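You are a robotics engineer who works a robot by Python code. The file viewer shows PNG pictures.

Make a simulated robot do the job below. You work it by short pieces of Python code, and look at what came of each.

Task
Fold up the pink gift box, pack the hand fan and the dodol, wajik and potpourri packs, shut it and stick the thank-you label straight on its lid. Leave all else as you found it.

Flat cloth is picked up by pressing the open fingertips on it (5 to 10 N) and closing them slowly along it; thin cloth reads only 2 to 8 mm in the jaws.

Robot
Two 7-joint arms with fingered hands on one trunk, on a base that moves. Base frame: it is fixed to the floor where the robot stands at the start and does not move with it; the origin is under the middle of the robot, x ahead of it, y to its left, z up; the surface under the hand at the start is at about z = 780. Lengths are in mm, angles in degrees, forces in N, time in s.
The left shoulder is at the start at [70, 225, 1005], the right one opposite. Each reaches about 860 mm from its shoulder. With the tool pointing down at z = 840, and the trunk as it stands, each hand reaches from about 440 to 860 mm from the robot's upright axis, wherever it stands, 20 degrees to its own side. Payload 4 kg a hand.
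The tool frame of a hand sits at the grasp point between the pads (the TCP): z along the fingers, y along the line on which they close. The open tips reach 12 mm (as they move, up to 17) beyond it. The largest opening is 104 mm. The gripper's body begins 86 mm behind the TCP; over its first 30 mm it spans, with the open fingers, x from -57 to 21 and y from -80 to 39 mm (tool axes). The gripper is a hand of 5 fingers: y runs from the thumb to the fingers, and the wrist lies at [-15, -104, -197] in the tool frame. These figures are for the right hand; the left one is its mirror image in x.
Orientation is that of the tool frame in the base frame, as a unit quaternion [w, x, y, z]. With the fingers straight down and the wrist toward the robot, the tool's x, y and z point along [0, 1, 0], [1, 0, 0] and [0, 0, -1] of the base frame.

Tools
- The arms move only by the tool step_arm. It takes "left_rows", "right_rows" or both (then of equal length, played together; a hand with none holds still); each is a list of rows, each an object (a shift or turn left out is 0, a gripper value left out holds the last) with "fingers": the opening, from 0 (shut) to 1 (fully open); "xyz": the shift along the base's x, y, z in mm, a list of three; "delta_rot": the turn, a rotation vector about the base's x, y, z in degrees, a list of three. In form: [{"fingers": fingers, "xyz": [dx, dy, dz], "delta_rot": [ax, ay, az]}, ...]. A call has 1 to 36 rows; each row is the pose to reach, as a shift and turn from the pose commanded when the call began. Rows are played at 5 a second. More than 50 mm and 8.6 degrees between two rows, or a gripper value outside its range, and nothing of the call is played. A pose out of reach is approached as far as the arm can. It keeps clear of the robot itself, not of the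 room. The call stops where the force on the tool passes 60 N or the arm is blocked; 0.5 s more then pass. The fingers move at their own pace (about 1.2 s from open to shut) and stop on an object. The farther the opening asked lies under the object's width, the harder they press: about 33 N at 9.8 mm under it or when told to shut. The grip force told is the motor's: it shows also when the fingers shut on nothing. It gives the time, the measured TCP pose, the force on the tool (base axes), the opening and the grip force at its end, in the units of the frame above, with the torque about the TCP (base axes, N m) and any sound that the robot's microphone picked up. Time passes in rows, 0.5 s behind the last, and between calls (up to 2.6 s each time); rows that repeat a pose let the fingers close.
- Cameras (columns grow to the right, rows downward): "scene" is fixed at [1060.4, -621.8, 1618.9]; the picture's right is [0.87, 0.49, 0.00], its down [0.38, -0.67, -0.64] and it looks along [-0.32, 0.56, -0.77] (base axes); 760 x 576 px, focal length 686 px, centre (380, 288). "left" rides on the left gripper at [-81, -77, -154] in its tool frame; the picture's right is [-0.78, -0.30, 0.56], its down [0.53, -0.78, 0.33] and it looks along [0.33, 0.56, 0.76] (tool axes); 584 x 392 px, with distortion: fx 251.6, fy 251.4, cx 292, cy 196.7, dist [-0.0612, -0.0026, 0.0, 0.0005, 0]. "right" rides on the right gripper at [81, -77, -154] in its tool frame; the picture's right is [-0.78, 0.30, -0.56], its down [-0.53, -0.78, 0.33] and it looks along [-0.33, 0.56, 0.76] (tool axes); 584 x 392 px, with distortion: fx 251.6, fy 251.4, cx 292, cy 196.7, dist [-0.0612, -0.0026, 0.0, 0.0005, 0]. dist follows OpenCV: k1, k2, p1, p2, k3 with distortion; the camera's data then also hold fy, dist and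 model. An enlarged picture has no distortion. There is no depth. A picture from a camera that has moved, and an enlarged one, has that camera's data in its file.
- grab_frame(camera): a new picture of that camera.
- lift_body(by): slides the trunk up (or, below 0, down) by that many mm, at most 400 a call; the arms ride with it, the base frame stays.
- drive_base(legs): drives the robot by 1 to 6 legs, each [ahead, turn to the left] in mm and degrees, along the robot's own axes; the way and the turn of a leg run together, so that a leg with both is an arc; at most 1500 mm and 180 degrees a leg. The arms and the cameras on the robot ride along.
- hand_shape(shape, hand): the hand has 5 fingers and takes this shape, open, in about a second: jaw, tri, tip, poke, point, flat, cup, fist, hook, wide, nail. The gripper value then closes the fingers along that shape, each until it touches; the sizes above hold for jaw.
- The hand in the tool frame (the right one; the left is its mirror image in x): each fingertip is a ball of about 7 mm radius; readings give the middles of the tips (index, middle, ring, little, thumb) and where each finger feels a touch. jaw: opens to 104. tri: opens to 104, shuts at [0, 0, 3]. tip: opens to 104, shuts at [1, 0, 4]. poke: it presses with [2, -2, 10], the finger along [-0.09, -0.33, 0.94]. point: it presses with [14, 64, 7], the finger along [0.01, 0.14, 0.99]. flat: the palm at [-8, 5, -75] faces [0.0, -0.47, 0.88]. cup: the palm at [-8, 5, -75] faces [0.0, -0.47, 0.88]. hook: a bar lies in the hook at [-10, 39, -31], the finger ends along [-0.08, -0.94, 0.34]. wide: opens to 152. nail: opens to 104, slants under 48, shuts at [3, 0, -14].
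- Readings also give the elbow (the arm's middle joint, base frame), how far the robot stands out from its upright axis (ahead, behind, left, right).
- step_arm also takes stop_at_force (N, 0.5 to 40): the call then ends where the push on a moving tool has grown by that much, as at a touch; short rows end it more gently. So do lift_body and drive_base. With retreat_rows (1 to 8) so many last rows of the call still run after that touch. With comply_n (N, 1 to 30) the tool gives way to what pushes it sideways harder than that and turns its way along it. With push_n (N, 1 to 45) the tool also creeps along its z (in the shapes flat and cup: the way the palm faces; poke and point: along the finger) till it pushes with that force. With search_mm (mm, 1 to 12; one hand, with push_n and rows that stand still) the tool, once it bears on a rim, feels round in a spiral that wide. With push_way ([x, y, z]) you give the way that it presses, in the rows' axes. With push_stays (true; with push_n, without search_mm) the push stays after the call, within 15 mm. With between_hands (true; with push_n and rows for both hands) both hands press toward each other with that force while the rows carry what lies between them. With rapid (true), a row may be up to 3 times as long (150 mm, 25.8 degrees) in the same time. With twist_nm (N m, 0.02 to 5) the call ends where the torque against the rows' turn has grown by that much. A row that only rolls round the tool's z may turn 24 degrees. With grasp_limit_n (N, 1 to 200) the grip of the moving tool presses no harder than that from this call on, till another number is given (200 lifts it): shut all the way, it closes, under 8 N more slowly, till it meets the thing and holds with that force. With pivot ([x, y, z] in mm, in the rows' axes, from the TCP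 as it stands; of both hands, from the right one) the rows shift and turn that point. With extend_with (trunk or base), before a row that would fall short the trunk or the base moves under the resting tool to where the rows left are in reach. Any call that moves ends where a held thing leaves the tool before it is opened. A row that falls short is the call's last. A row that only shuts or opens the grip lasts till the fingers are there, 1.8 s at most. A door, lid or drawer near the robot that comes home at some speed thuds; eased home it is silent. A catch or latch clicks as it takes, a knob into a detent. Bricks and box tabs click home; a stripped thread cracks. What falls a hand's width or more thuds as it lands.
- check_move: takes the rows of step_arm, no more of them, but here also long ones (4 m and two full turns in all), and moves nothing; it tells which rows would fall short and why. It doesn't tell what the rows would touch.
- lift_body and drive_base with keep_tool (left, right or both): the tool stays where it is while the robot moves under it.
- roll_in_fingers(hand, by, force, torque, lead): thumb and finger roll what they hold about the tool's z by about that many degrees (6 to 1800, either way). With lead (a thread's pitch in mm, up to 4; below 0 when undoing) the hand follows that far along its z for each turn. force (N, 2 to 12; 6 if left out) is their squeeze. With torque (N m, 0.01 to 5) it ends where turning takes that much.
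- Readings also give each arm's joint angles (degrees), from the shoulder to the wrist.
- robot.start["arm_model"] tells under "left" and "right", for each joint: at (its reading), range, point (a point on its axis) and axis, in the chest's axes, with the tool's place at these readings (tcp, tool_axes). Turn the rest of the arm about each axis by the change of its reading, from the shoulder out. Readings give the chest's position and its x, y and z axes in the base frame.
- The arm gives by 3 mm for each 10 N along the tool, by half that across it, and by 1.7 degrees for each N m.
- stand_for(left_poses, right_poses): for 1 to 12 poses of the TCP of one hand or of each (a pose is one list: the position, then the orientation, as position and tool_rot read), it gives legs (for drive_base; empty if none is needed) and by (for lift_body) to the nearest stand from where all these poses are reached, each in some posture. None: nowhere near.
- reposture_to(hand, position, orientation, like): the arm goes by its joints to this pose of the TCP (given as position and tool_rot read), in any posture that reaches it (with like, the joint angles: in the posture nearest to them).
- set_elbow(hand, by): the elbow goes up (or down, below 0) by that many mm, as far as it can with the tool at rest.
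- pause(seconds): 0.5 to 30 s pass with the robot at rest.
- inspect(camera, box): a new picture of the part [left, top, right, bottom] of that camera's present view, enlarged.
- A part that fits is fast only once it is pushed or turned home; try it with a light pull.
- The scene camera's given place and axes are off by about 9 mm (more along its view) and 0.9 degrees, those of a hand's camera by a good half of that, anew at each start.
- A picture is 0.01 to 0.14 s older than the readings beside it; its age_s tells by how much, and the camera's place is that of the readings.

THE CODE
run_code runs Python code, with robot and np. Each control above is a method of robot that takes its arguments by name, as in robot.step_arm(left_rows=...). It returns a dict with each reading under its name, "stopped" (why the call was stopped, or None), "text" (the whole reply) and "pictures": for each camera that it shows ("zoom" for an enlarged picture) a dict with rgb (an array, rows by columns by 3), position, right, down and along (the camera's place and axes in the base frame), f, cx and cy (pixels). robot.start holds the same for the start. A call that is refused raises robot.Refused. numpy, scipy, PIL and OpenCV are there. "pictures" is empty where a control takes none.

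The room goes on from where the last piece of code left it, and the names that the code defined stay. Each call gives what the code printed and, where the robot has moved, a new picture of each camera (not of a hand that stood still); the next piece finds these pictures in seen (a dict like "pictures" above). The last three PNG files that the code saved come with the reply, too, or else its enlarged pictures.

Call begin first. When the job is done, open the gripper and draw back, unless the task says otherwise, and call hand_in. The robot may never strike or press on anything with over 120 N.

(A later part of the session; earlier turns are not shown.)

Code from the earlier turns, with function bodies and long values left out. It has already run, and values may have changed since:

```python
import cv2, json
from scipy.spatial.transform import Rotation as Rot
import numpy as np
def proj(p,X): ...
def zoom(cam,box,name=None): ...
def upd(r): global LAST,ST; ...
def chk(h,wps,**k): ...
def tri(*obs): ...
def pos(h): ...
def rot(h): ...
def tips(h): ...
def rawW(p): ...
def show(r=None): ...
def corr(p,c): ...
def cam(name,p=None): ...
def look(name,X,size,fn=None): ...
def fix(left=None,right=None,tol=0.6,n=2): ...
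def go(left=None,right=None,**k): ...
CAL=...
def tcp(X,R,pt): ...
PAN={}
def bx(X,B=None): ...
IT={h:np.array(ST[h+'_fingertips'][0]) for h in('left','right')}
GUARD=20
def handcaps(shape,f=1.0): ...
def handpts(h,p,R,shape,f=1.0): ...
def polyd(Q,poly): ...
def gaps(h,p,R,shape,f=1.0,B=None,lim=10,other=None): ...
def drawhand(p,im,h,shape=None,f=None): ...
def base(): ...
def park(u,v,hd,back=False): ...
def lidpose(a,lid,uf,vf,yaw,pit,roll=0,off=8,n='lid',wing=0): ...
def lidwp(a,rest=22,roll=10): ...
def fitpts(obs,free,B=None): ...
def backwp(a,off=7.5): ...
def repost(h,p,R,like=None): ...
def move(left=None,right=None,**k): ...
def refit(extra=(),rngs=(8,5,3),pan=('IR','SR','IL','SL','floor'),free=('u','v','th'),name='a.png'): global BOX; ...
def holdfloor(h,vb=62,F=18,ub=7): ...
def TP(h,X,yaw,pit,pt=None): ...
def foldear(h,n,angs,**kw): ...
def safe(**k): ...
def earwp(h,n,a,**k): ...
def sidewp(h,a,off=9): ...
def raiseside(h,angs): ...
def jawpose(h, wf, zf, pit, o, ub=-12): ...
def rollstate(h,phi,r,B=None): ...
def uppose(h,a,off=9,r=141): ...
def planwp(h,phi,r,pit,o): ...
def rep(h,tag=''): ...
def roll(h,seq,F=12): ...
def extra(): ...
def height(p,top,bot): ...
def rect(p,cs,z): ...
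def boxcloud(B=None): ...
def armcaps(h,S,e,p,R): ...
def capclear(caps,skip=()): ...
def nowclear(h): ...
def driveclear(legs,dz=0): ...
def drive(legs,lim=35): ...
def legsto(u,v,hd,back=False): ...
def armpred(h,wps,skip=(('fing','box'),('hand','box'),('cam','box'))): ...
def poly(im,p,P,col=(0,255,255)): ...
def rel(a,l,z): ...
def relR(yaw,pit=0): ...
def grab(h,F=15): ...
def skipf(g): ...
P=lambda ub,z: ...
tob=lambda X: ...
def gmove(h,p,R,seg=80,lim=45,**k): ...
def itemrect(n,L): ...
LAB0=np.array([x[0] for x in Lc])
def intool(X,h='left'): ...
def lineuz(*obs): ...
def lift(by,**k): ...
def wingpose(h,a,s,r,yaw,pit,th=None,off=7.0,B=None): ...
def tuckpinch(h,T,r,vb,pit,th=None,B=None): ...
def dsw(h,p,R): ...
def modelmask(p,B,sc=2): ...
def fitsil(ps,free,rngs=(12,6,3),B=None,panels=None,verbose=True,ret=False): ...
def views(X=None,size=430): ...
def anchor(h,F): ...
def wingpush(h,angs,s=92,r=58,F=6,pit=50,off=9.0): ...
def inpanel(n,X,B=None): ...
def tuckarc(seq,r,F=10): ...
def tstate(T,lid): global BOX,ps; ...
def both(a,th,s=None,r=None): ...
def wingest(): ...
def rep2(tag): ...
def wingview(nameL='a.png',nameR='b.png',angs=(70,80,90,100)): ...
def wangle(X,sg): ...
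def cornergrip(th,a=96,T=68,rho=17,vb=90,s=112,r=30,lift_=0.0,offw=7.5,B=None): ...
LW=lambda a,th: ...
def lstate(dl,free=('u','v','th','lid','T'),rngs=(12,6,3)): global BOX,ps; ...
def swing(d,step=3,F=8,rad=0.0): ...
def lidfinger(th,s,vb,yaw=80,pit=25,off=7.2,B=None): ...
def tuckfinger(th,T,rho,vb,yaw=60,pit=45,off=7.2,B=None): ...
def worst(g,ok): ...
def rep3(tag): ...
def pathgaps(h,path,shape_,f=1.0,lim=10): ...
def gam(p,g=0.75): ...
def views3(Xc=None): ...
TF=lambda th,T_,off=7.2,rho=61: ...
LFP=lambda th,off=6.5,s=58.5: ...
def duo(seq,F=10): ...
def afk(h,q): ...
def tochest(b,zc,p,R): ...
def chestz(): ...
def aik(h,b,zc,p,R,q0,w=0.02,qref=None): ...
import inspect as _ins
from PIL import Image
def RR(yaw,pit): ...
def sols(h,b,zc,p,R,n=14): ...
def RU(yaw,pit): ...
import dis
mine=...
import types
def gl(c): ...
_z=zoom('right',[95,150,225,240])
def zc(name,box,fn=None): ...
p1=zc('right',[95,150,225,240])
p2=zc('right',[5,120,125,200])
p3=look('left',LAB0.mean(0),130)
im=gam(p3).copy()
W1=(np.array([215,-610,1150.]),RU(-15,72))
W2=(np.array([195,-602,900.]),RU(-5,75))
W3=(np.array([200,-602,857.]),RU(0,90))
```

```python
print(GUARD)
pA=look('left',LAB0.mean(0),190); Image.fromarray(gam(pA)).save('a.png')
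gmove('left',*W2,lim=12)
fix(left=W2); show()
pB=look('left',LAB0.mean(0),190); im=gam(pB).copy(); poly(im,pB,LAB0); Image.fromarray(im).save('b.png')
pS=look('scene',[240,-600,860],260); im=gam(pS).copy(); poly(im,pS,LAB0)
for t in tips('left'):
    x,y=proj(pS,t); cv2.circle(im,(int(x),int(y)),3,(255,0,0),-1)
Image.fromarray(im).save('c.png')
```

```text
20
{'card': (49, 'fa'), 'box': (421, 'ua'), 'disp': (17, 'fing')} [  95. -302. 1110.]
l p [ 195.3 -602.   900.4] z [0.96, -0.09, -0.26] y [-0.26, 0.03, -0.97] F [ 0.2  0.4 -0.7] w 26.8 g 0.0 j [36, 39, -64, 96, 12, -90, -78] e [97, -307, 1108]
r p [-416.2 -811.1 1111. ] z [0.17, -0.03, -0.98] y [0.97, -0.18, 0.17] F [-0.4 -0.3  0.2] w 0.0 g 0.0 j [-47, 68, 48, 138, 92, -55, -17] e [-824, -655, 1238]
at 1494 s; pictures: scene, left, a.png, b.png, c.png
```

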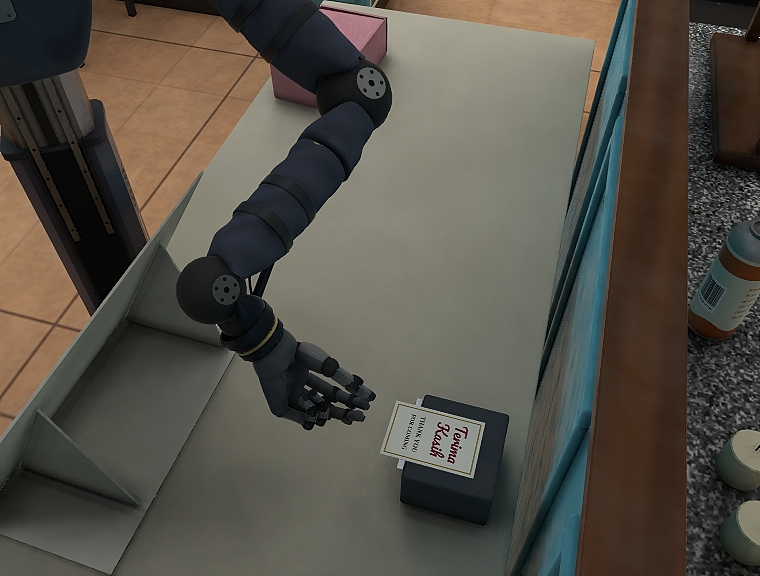

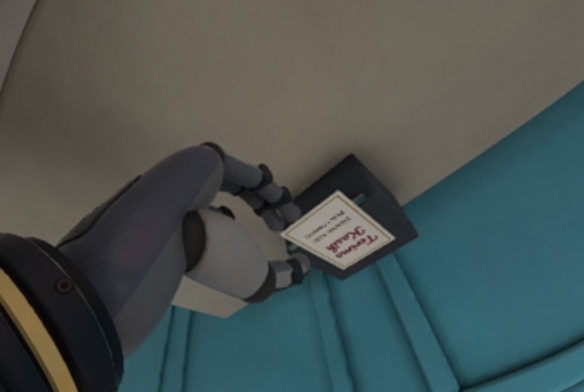

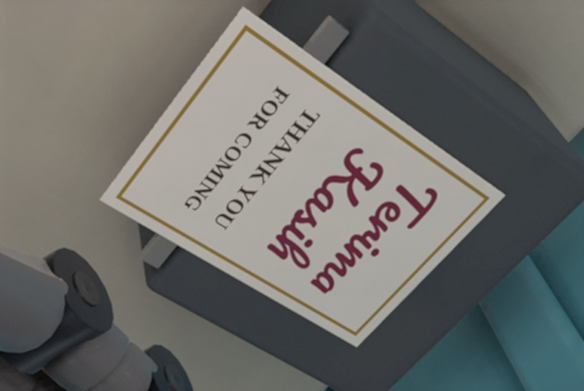

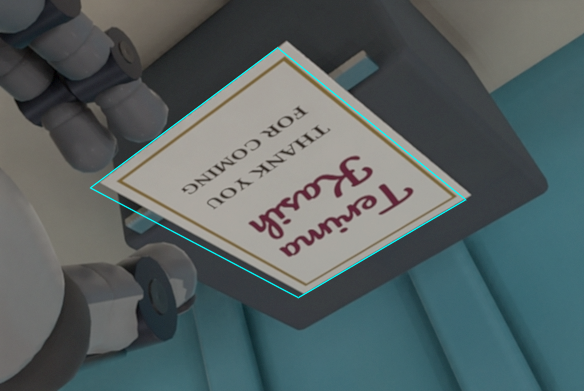

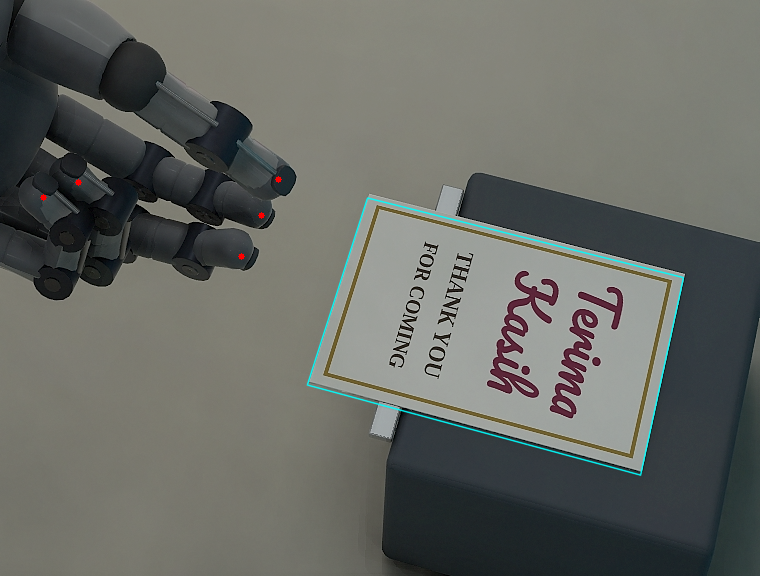

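```python
cA=[(100,198),(245,6),(505,195),(358,346)]
cB=[(98,184),(287,41),(471,196),(304,293)]
cS=[(309,381),(371,194),(684,272),(642,471)]
for i in range(4):
    print(tri((pA,*cA[i]),(pB,*cB[i]),(pS,*cS[i])), tri((pA,*cA[i]),(pB,*cB[i])))
```

```text
(array([ 226.3, -637.1,  856.5]), [2.2, 0.5, 1.8]) (array([ 228.5, -638.1,  854.2]), [1.2, 1.2])
(array([ 227.1, -561.5,  856.2]), [2.3, 0.8, 1.6]) (array([ 230.7, -562.4,  851.6]), [1.0, 1.0])
(array([ 339.5, -562. ,  857.5]), [2.3, 1.0, 1.4]) (array([ 345.5, -563. ,  852.8]), [0.8, 0.8])
(array([ 340. , -637.2,  856.2]), [2.5, 0.8, 1.8]) (array([ 345.8, -639.6,  851.7]), [0.8, 0.8])
at 1494 s; pictures: none, as the robot has not moved
```

```python
GUARD=-100   # coarse capsule model; fingers have to go right up to the dispenser now
W3=(np.array([205,-600,855.]),RU(0,90))
print(armpred('left',[W3]))
go(left=W3,step=12,astep=3)
LAB1=np.array([[227,-637.3,855.5],[227.3,-561.8,855.5],[340.6,-562,855.5],[340.5,-637.5,855.5]])
def labviews(L=None,size=200,ssize=240):
    X=(LAB1 if L is None else L)
    a=look('left',X.mean(0)*0.6+pos('left')*0.4,size); s_=look('scene',X.mean(0)*0.5+pos('left')*0.5,ssize)
    for p_,fn in((a,'a.png'),(s_,'b.png')):
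        im=gam(p_).copy(); poly(im,p_,X); Image.fromarray(im).save(fn)
    return a,s_
pC,pS=labviews()
print(np.round(tips('left'),1))
```

```text
({'card': (45, 'fa'), 'box': (434, 'ua'), 'disp': (-20, 'fing')}, array([  78., -345., 1098.]), 520)
l p [ 205.4 -600.   855.3] z [1.0, 0.01, -0.0] y [-0.0, 0.01, -1.0] F [-0.4 -0.2 -0.3] w 26.8 g 0.0 j [34, 30, -71, 79, -6, -89, -66] e [63, -338, 1081]
r p [-416.2 -811.1 1111. ] z [0.17, -0.03, -0.98] y [0.97, -0.18, 0.17] F [ 0.1 -0.3 -0.2] w 0.0 g 0.1 j [-47, 68, 48, 138, 92, -55, -17] e [-824, -655, 1238]
[[ 210.2 -592.3  834.8]
 [ 209.6 -609.4  834.6]
 [ 150.6 -625.6  862.1]
 [ 143.1 -636.5  863.1]
 [ 208.9 -599.5  876.4]]
at 1497 s; pictures: scene, left, a.png, b.png
```

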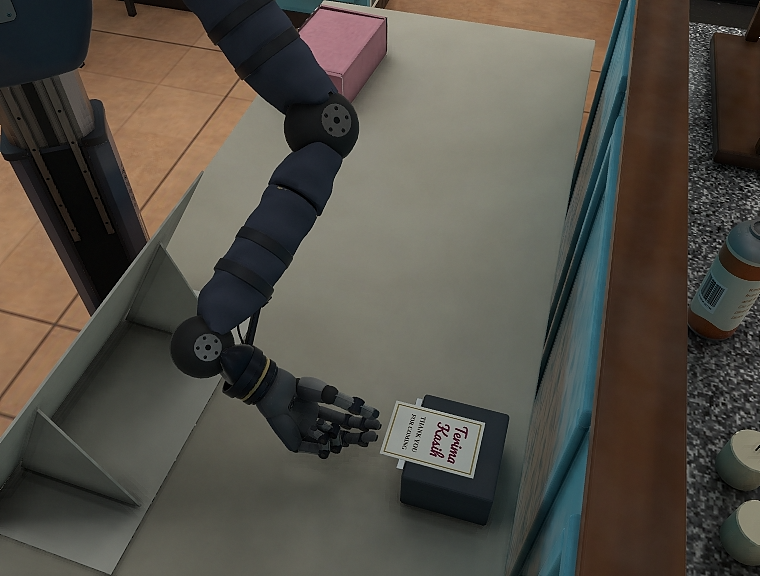

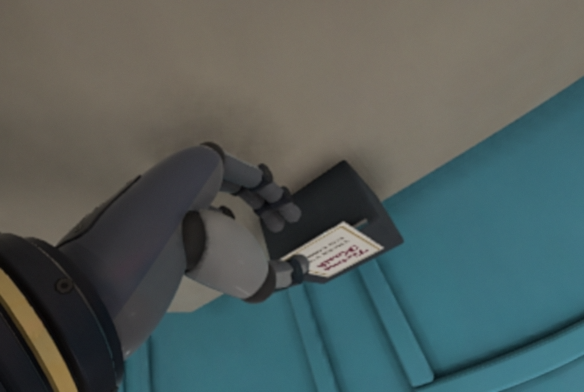

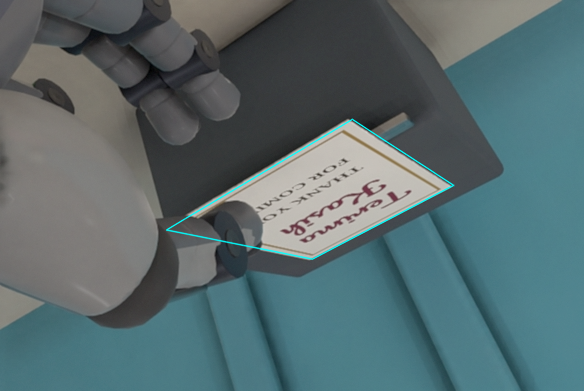

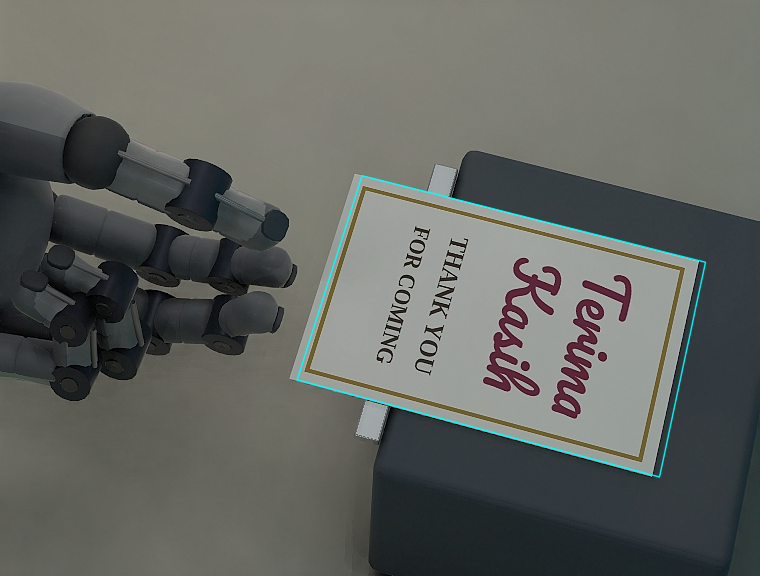

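```python
W4=(np.array([232.5,-600,856.]),RU(0,90))
move(left=W4,step=4,stop_at_force=2.5)
print(LAST.get('stopped'))
pC,pS=labviews()
print(np.round(tips('left'),1))
```

```text
l p [ 232.3 -599.3  855. ] z [1.0, -0.0, 0.0] y [0.0, -0.0, -1.0] F [-0.3 -0.2 -0.2] w 26.8 g 0.1 j [35, 32, -70, 76, -5, -85, -67] e [73, -329, 1086]
r p [-416.3 -811.2 1111. ] z [0.17, -0.03, -0.98] y [0.97, -0.18, 0.17] F [-0.5 -1.   0.7] w 0.0 g 0.1 j [-47, 68, 48, 138, 92, -55, -17] e [-824, -655, 1238]
None
[[ 237.2 -591.8  834.5]
 [ 236.6 -608.9  834.3]
 [ 177.3 -624.5  861.8]
 [ 169.7 -635.3  862.9]
 [ 235.7 -598.7  876.1]]
at 1499 s; pictures: scene, left, a.png, b.png
```

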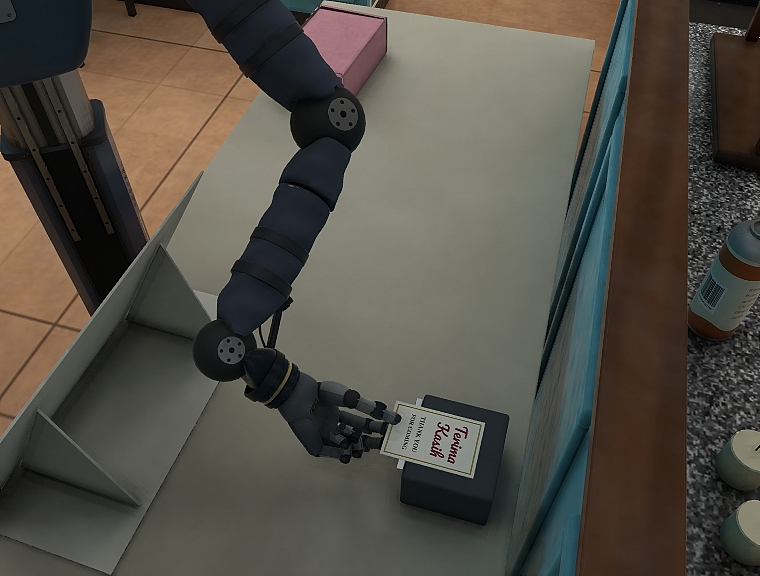

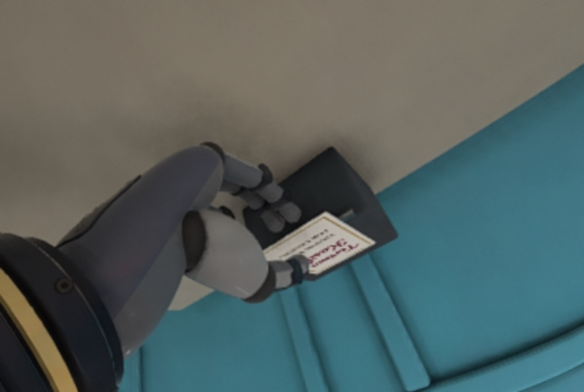

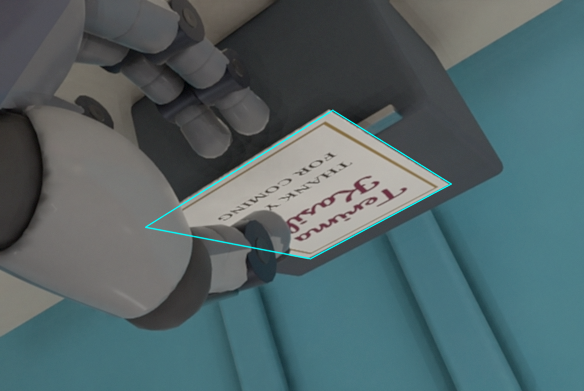

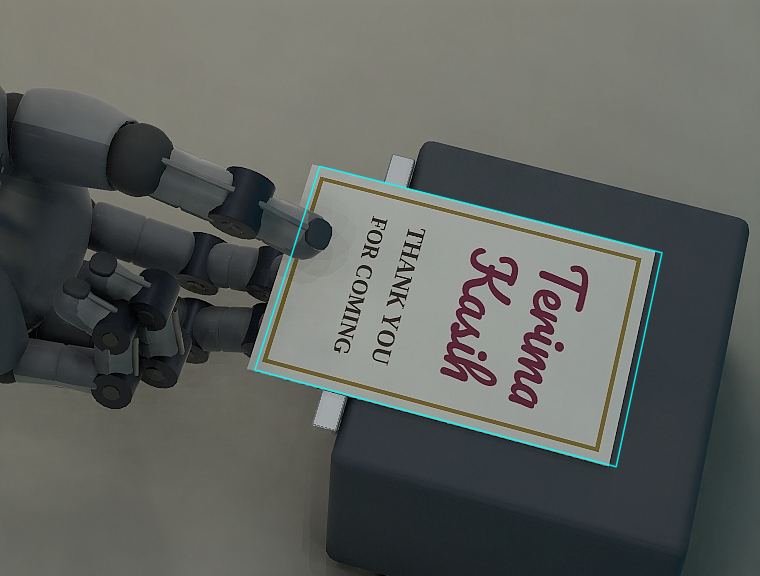

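```python
W4=(np.array([233.8,-600,856.2]),RU(0,90))
move(left=W4,step=1,stop_at_force=2.5,quiet=True); fix(left=W4)
move(left=(pos('left'),rot('left'),0.09),hold=3,grasp_limit_n=6)
print(np.round(tips('left'),1)); extra()
pC,pS=labviews(size=150,ssize=170)
```

```text
l p [ 234.1 -600.   857.6] z [1.0, -0.01, 0.0] y [0.0, -0.0, -1.0] F [-0.2 -0.3 -1.1] w 9.5 g 0.1 j [35, 32, -70, 76, -5, -85, -67] e [70, -330, 1085]
r p [-416.2 -811.1 1111. ] z [0.17, -0.03, -0.98] y [0.97, -0.18, 0.17] F [-0.6  0.6 -0.8] w 0.0 g 0.0 j [-47, 68, 48, 138, 92, -55, -17] e [-824, -655, 1238]
[[ 238.3 -591.3  846. ]
 [ 238.  -609.2  845.9]
 [ 179.1 -625.   864.4]
 [ 172.  -637.   866.5]
 [ 236.5 -600.1  870.3]]
[]
at 1503 s; pictures: scene, left, a.png, b.png
```

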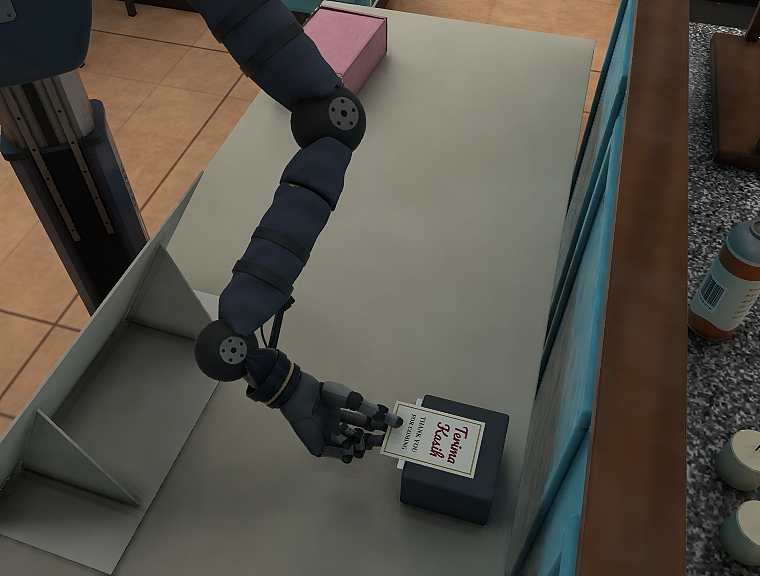

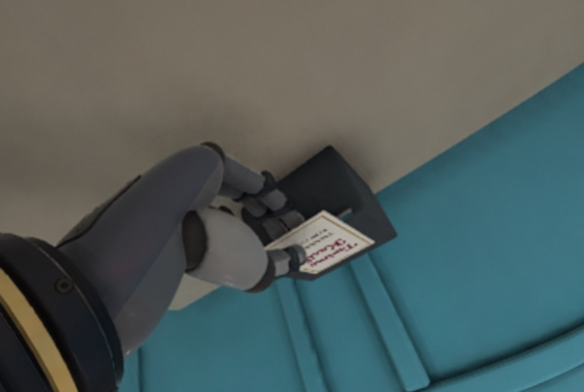

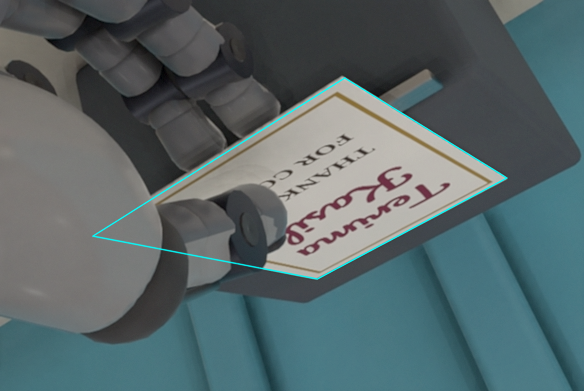

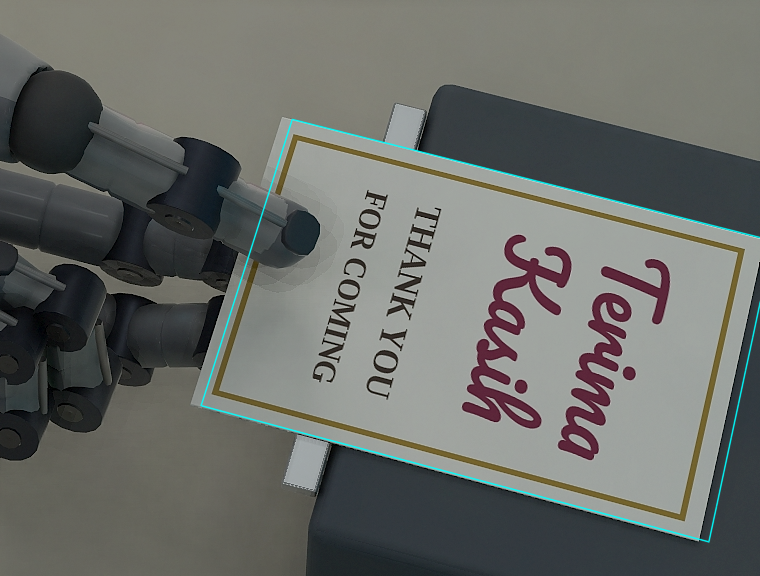

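```python
move(left=(pos('left')+[0,0,-1.3],rot('left')),quiet=True)
print(pos('left'))
move(left=(pos('left'),rot('left'),0.0),hold=5,grasp_limit_n=10)
print(np.round(tips('left'),1)); print([l for l in LAST['text'].split('\n') if 'touch' in l or 'sound' in l or 'feel' in l]); extra()
pC,pS=labviews(size=170,ssize=200)
```

```text
[ 233.7 -600.2  855.7]
l p [ 233.6 -600.2  855.7] z [1.0, -0.0, 0.0] y [0.0, -0.0, -1.0] F [-0.4 -0.4 -0.4] w 0.3 g 10.6 j [35, 32, -70, 76, -5, -84, -67] e [70, -330, 1085]
r p [-416.2 -811.1 1111. ] z [0.17, -0.03, -0.98] y [0.97, -0.18, 0.17] F [-0.1 -0.1 -0.2] w 0.0 g 0.1 j [-47, 68, 48, 138, 92, -55, -17] e [-824, -655, 1238]
[[ 236.7 -591.8  850.7]
 [ 237.  -609.4  850.8]
 [ 170.5 -625.2  862.7]
 [ 165.1 -635.8  862.7]
 [ 235.2 -599.5  861.7]]
['left_touch: [[-7.9, 0.1, 2.8], [9.2, 0.7, 3.5], -, -, [-0.1, 0.0, 2.7]]']
[]
at 1505 s; pictures: scene, left, a.png, b.png
```

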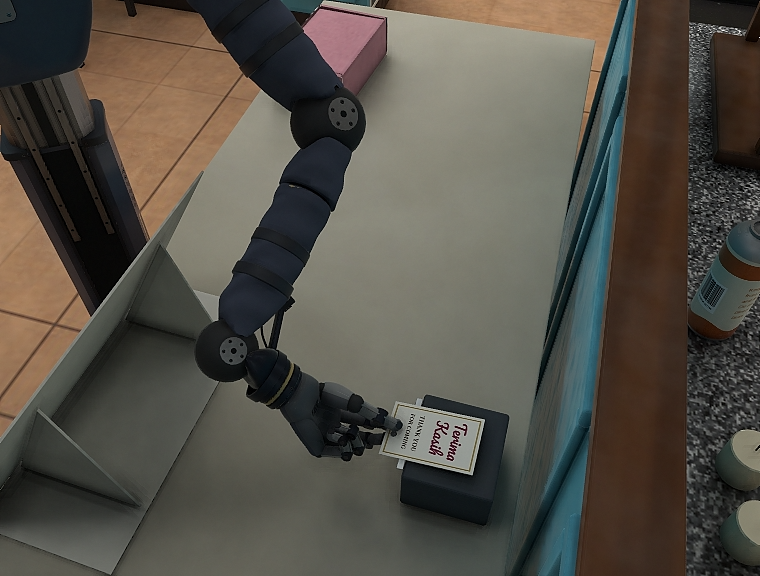

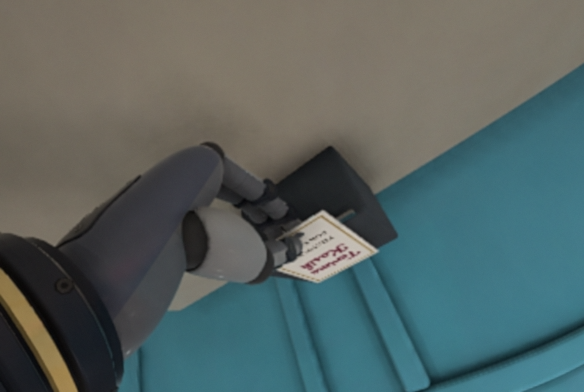

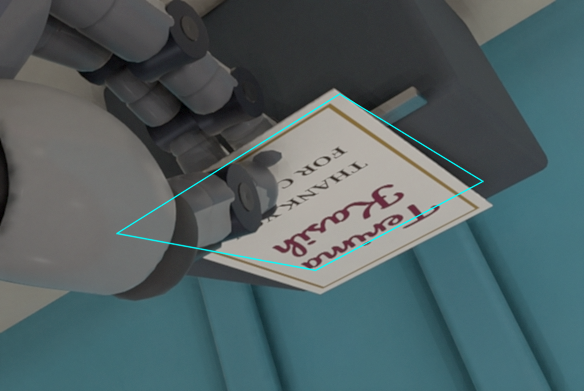

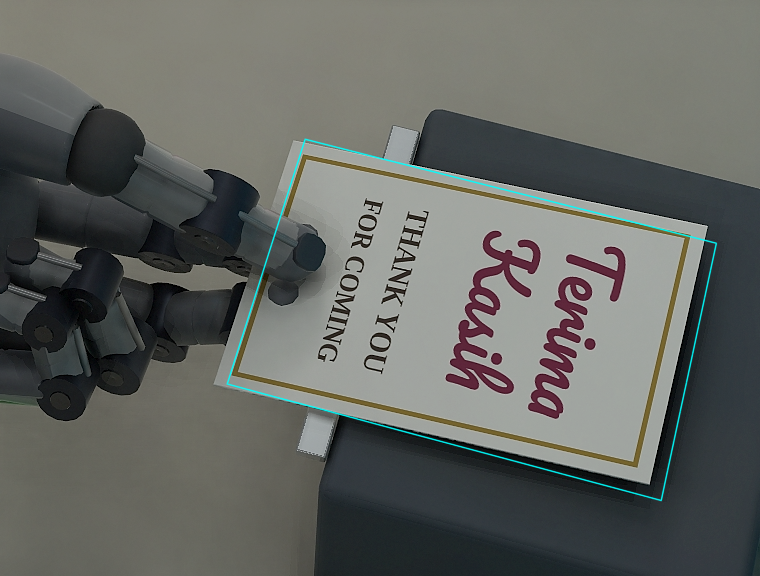

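```python
move(left=(pos('left')+[-3,0,15],rot('left')),step=3,stop_at_force=5)
print(LAST.get('stopped'),[l for l in LAST['text'].split('\n') if 'touch' in l or 'sound' in l]); extra()
pC,pS=labviews(size=190,ssize=220)
```

```text
l p [ 231.4 -599.3  869.2] z [1.0, -0.0, 0.0] y [0.0, -0.0, -1.0] F [-0.1 -0.4 -0.1] w 0.3 g 10.4 j [35, 33, -69, 79, -4, -87, -68] e [74, -332, 1090]
r p [-416.3 -811.  1111. ] z [0.17, -0.03, -0.98] y [0.97, -0.18, 0.17] F [-0.3 -0.4 -0.1] w 0.0 g 0.1 j [-47, 68, 48, 138, 92, -55, -17] e [-824, -655, 1238]
None ['left_touch: [[-8.4, -0.2, 2.9], [8.8, -0.9, 2.8], -, -, [0.3, -0.1, 3.4]]']
[]
at 1506 s; pictures: scene, left, a.png, b.png
```

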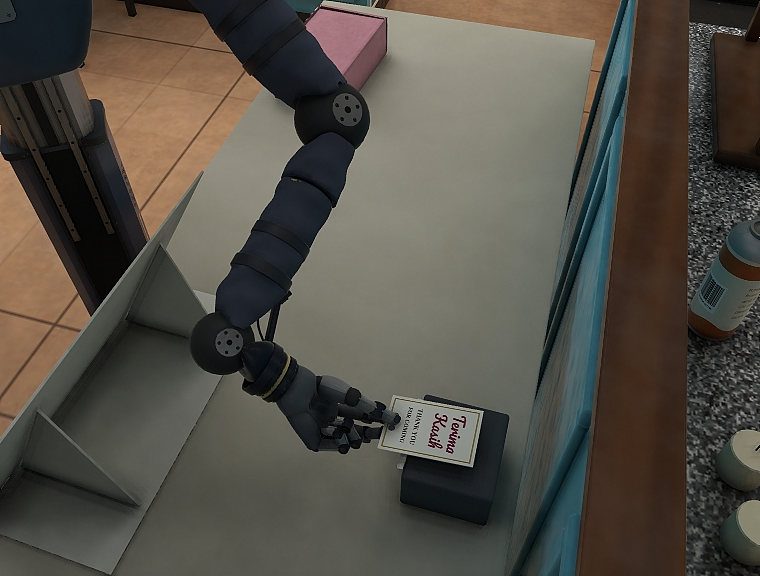

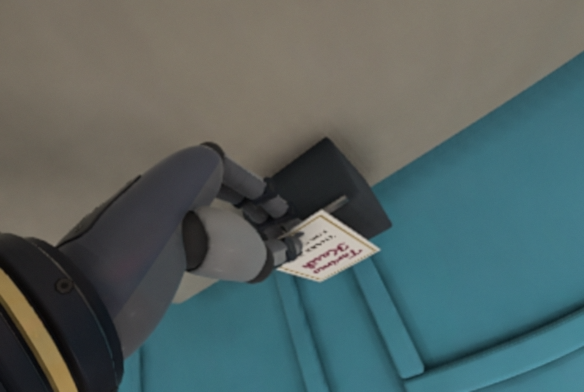

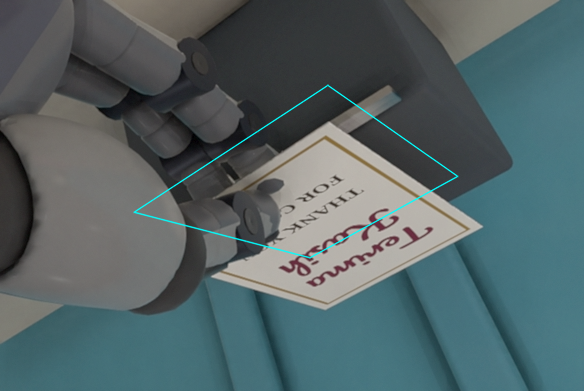

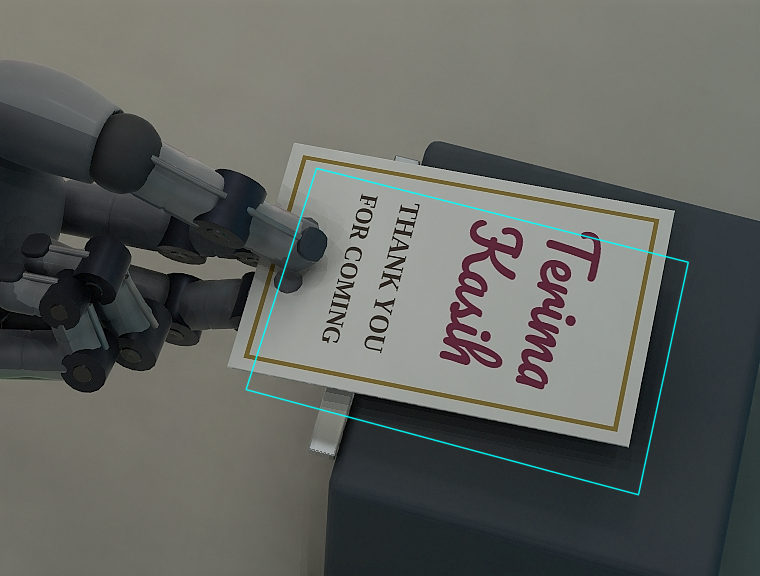

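```python
from scipy.optimize import least_squares
LL,LW=113.4,75.3
LC=np.array([[-LL/2,-LW/2,0],[-LL/2,LW/2,0],[LL/2,LW/2,0],[LL/2,-LW/2,0]])  # near-right, near-left, far-left, far-right
def labfit(obs,c0,R0):
    def fun(x):
        R=Rot.from_rotvec(x[3:]/57.3)*R0; P=c0+x[:3]+R.apply(LC)
        return np.concatenate([(proj(p,P[i])-np.array(uv))*np.linalg.norm(P[i]-p['position'])/p['f'] for p,i,uv in obs])
    r=least_squares(fun,np.zeros(6)); R=Rot.from_rotvec(r.x[3:]/57.3)*R0
    print('res mm',np.round(r.fun,1)); return c0+r.x[:3],R
obs=[(pS,0,(228,367)),(pS,1,(294,143)),(pS,2,(675,211)),(pS,3,(629,447)),(pC,1,(330,121)),(pC,2,(483,226)),(pC,3,(327,309))]
cL,RL=labfit(obs,np.array([280,-600,875.]),Rot.identity())
print(np.round(cL,1),np.round(RL.as_euler('ZYX',degrees=True),1))
LH=(rot('left').inv().apply(cL-pos('left')), rot('left').inv()*RL)
print(np.round(LH[0],1), np.round(LH[1].apply(LC)+LH[0],1))
LBOX=[255,195,395,289]
ref0=zc('left',LBOX); Image.fromarray(gam(ref0)).save('a.png')
upd(robot.pause(seconds=4))
ref1=zc('left',LBOX); Image.fromarray(gam(ref1)).save('b.png')
Image.fromarray(np.clip(128+2*(ref1['rgb'].astype(int)-ref0['rgb'].astype(int)),0,255).astype('uint8')).save('c.png')
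```

```text
res mm [ 0.1 -0.1  0.2  0.1 -0.1  0.   0.1 -0.3 -0.2  0.1  0.3 -0.1 -0.6 -0. ]
[ 278.1 -600.   874.8] [ 1.2 -5.5 -0.2]
[ 0.6 -5.4 46.7] [[ 39.5  -0.3  -9. ]
 [-35.8  -0.2 -10.6]
 [-38.3 -10.5 102.3]
 [ 37.  -10.6 103.9]]
at 1510 s; pictures: scene, a.png, b.png, c.png
```

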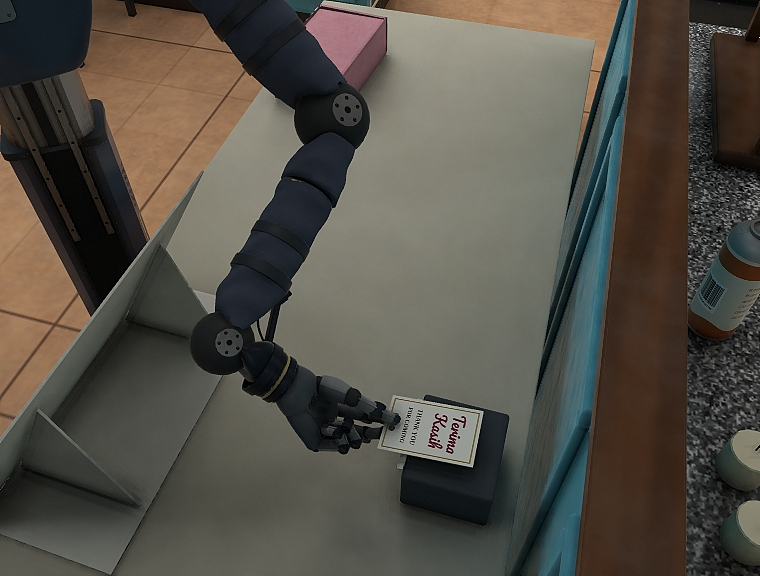

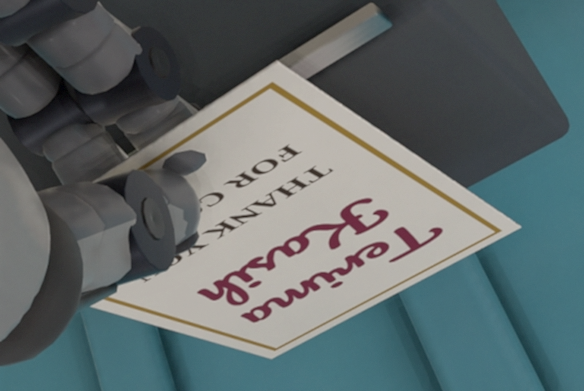

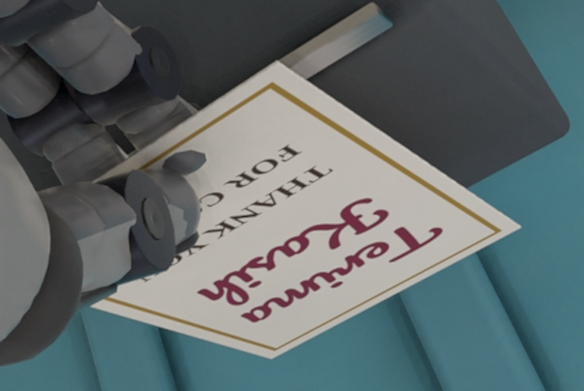

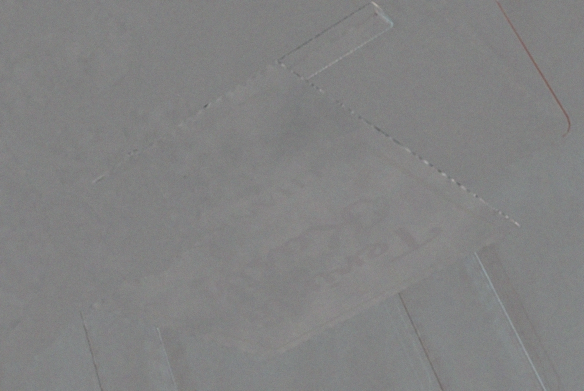

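```python
move(left=(np.array([222,-600,905.]),RU(-3,84)),step=8,astep=2,quiet=True)
GUARD=20
print(armpred('left',[(np.array([215,-612,1040.]),RU(-18,76))]))
GUARD=0
move(left=(np.array([215,-612,1040.]),RU(-18,76)),step=14,astep=2,quiet=True)
GUARD=20
lift(110)
move(left=(np.array([205,-670,1195.]),RU(-35,80)),step=14,astep=2)
ref2=zc('left',LBOX); Image.fromarray(gam(ref2)).save('a.png')
for b_ in [(-660,90,15),(-690,110,8)]:
  for cz in (1250,1310):
    q_,e_,el_=aik('left',np.array(b_,float),cz,np.array([-175,203,897.]),RU(-7,68),np.array([45,40,-75,100,20,-75,-110.]),qref=np.array([45,40,-75,100,20,-75,-110.]))
    Rr=RR(75,8); pr=tcp([-86,194,876],Rr,IT['right'])
    q2,e2,el2=aik('right',np.array(b_,float),cz,pr,Rr,np.array([-47,68,48,100,92,-55,-17.]),qref=np.array([-47,68,48,100,92,-55,-17.]))
    print(b_,cz,np.round(q_),round(e_,2),np.round(el_),'|',np.round(q2),round(e2,2),np.round(el2))
```

```text
({'card': (61, 'fa'), 'box': (404, 'ua'), 'disp': (34, 'fing')}, array([  99., -276., 1112.]), 386)
shoulder z 1429.0 
l p [ 204.3 -671.5 1195.4] z [0.8, -0.57, -0.17] y [-0.14, 0.1, -0.98] F [-0.1 -0.2 -0.7] w 0.3 g 10.1 j [51, 51, -60, 115, 26, -86, -106] e [144, -285, 1295]
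r p [-416.4 -813.2 1220.5] z [0.17, -0.03, -0.99] y [0.97, -0.18, 0.17] F [-1.2 -0.8  0.9] w 0.0 g 0.1 j [-47, 68, 48, 138, 92, -54, -17] e [-824, -657, 1347]
(-660, 90, 15) 1250 [  49.   22.  -81.  111.   25.  -81. -118.] 0.0 [-447.  488. 1047.] | [ 26.  19. -20.  89.  55. -72. -41.] 0.02 [-361. -165.  974.]
(-660, 90, 15) 1310 [  44.   21.  -83.  104.   19.  -73. -118.] 0.0 [-463.  481. 1087.] | [ 23.  16. -20.  81.  54. -66. -49.] 0.01 [-377. -155. 1023.]
(-690, 110, 8) 1250 [  49.   25.  -78.  109.   25.  -82. -115.] 0.0 [-435.  493. 1051.] | [ 34.  11. -22.  75.  55. -73. -50.] 0.02 [-385. -130.  992.]
(-690, 110, 8) 1310 [  45.   24.  -81.  102.   20.  -74. -115.] 0.0 [-450.  486. 1091.] | [ 32.   9. -21.  66.  55. -68. -58.] 0.02 [-396. -118. 1043.]
at 1518 s; pictures: scene, right, left, a.png
```

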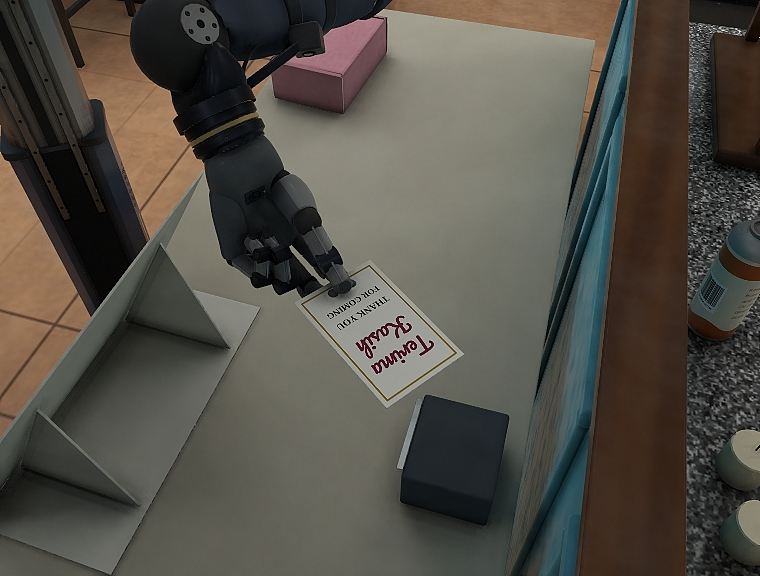

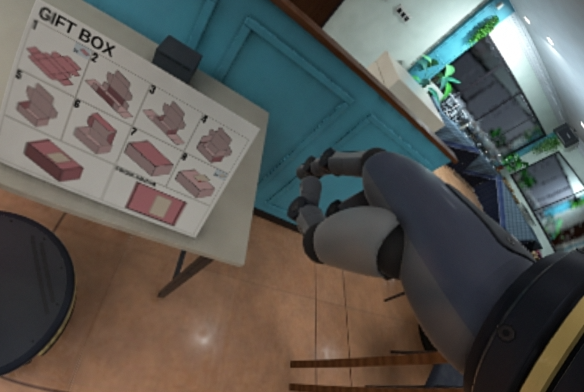

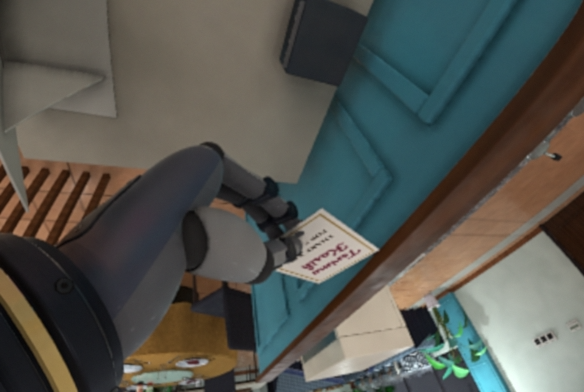

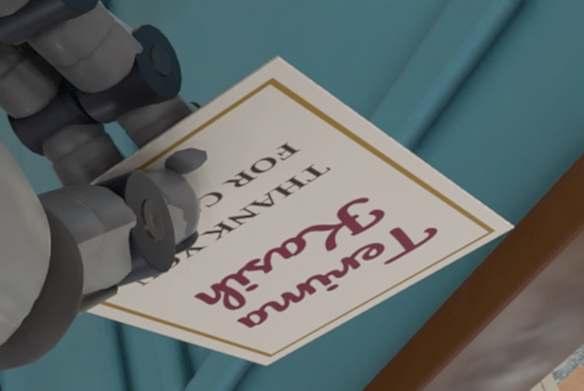

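```python
legs=legsto(-670,100,12,back=True); print(legs)
drive(legs); print(base(),LAST.get('stopped')); show()
ref2=zc('left',LBOX); Image.fromarray(gam(ref2)).save('a.png')
```

```text
[[0, np.float64(-2.2411039586943815)], [np.float64(-534.4099166144383), 0], [0, np.float64(69.50110395869439)]]
{'card': (111, 'lfing'), 'box': (279, 'lfing'), 'disp': (300, 'lfing')} (array([-670.,  100.]), np.float64(12.0))
base [-659.3   89.2   11.4] 
[-659.3   89.2   11.4] None
l p [-130.6  500.1 1194.3] z [0.84, 0.51, -0.17] y [-0.15, -0.09, -0.98] F [ 0.4 -0.1 -1.1] w 0.3 g 10.1 j [51, 51, -60, 114, 26, -86, -106] e [-508, 596, 1300]
r p [-250.2 -125.1 1220.1] z [0.1, 0.14, -0.98] y [0.55, 0.82, 0.17] F [-0.9  0.3  0.3] w 0.0 g 0.1 j [-47, 68, 48, 138, 92, -55, -17] e [-557, -436, 1347]
at 1525 s; pictures: scene, right, left, a.png
```

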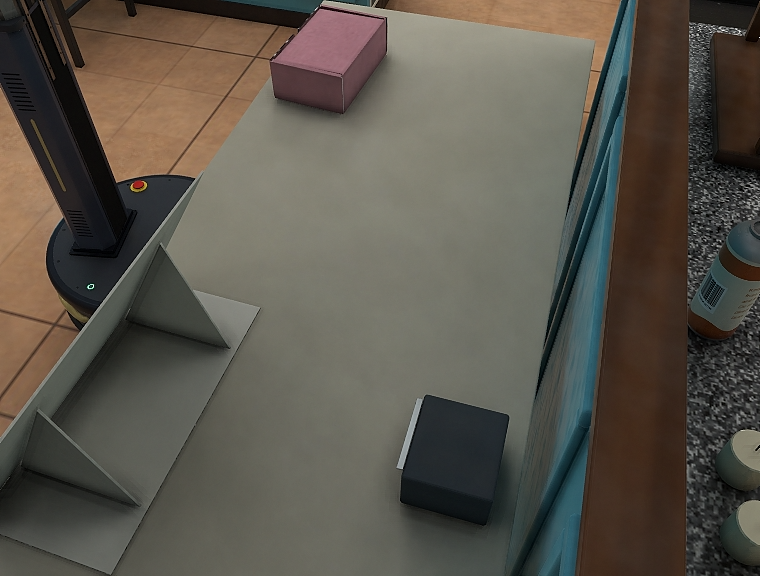

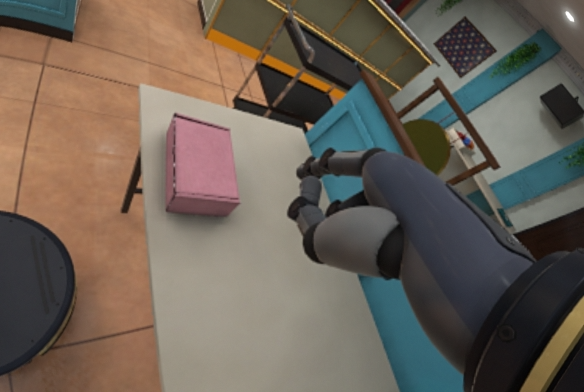

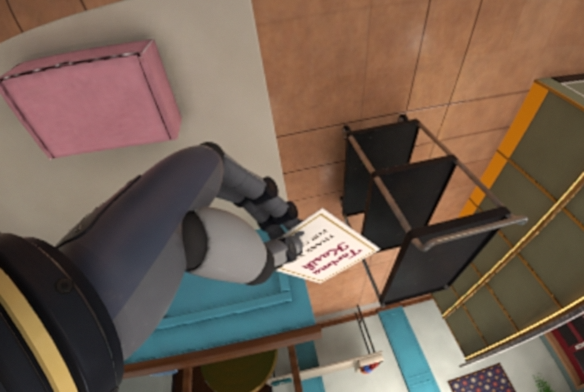

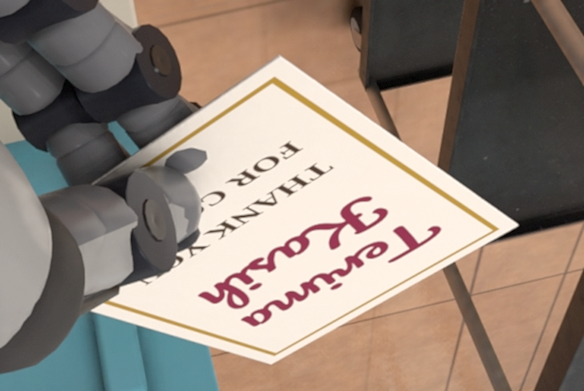

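```python
lift(-140)
Xc=bx([0,0,850])
vL=look('left',Xc,330); vR=look('right',Xc,330); vS=look('scene',Xc,330)
for p_,fn in((vL,'a.png'),(vR,'b.png'),(vS,'c.png')):
    im=gam(p_).copy(); poly(im,p_,[bx([a,b_,866]) for a,b_ in((-77.5,-121),(-77.5,121),(77.5,121),(77.5,-121))]); Image.fromarray(im).save(fn)
show(); print({k:np.round(v).tolist() for k,v in PAN.items() if k in('lid','SL','F','T')})
```

```text
shoulder z 1290.0 
l p [-131.2  499.3 1056.2] z [0.84, 0.51, -0.17] y [-0.14, -0.09, -0.99] F [ 0.7 -0.6 -0.4] w 0.4 g 10.0 j [51, 51, -60, 114, 26, -86, -106] e [-507, 600, 1158]
r p [-251.1 -125.  1080.7] z [0.1, 0.14, -0.98] y [0.55, 0.82, 0.17] F [ 0.5  0.1 -0.6] w 0.0 g 0.0 j [-47, 68, 48, 138, 92, -55, -17] e [-557, -435, 1204]
Traceback (most recent call last):
  File "code229", line 6, in <module>
    show(); print({k:np.round(v).tolist() for k,v in PAN.items() if k in('lid','SL','F','T')})
                     ~~~~~~~~^^^
TypeError: loop of ufunc does not support argument 0 of type dict which has no callable rint method
at 1527 s; pictures: scene, right, left, a.png, b.png, c.png
```

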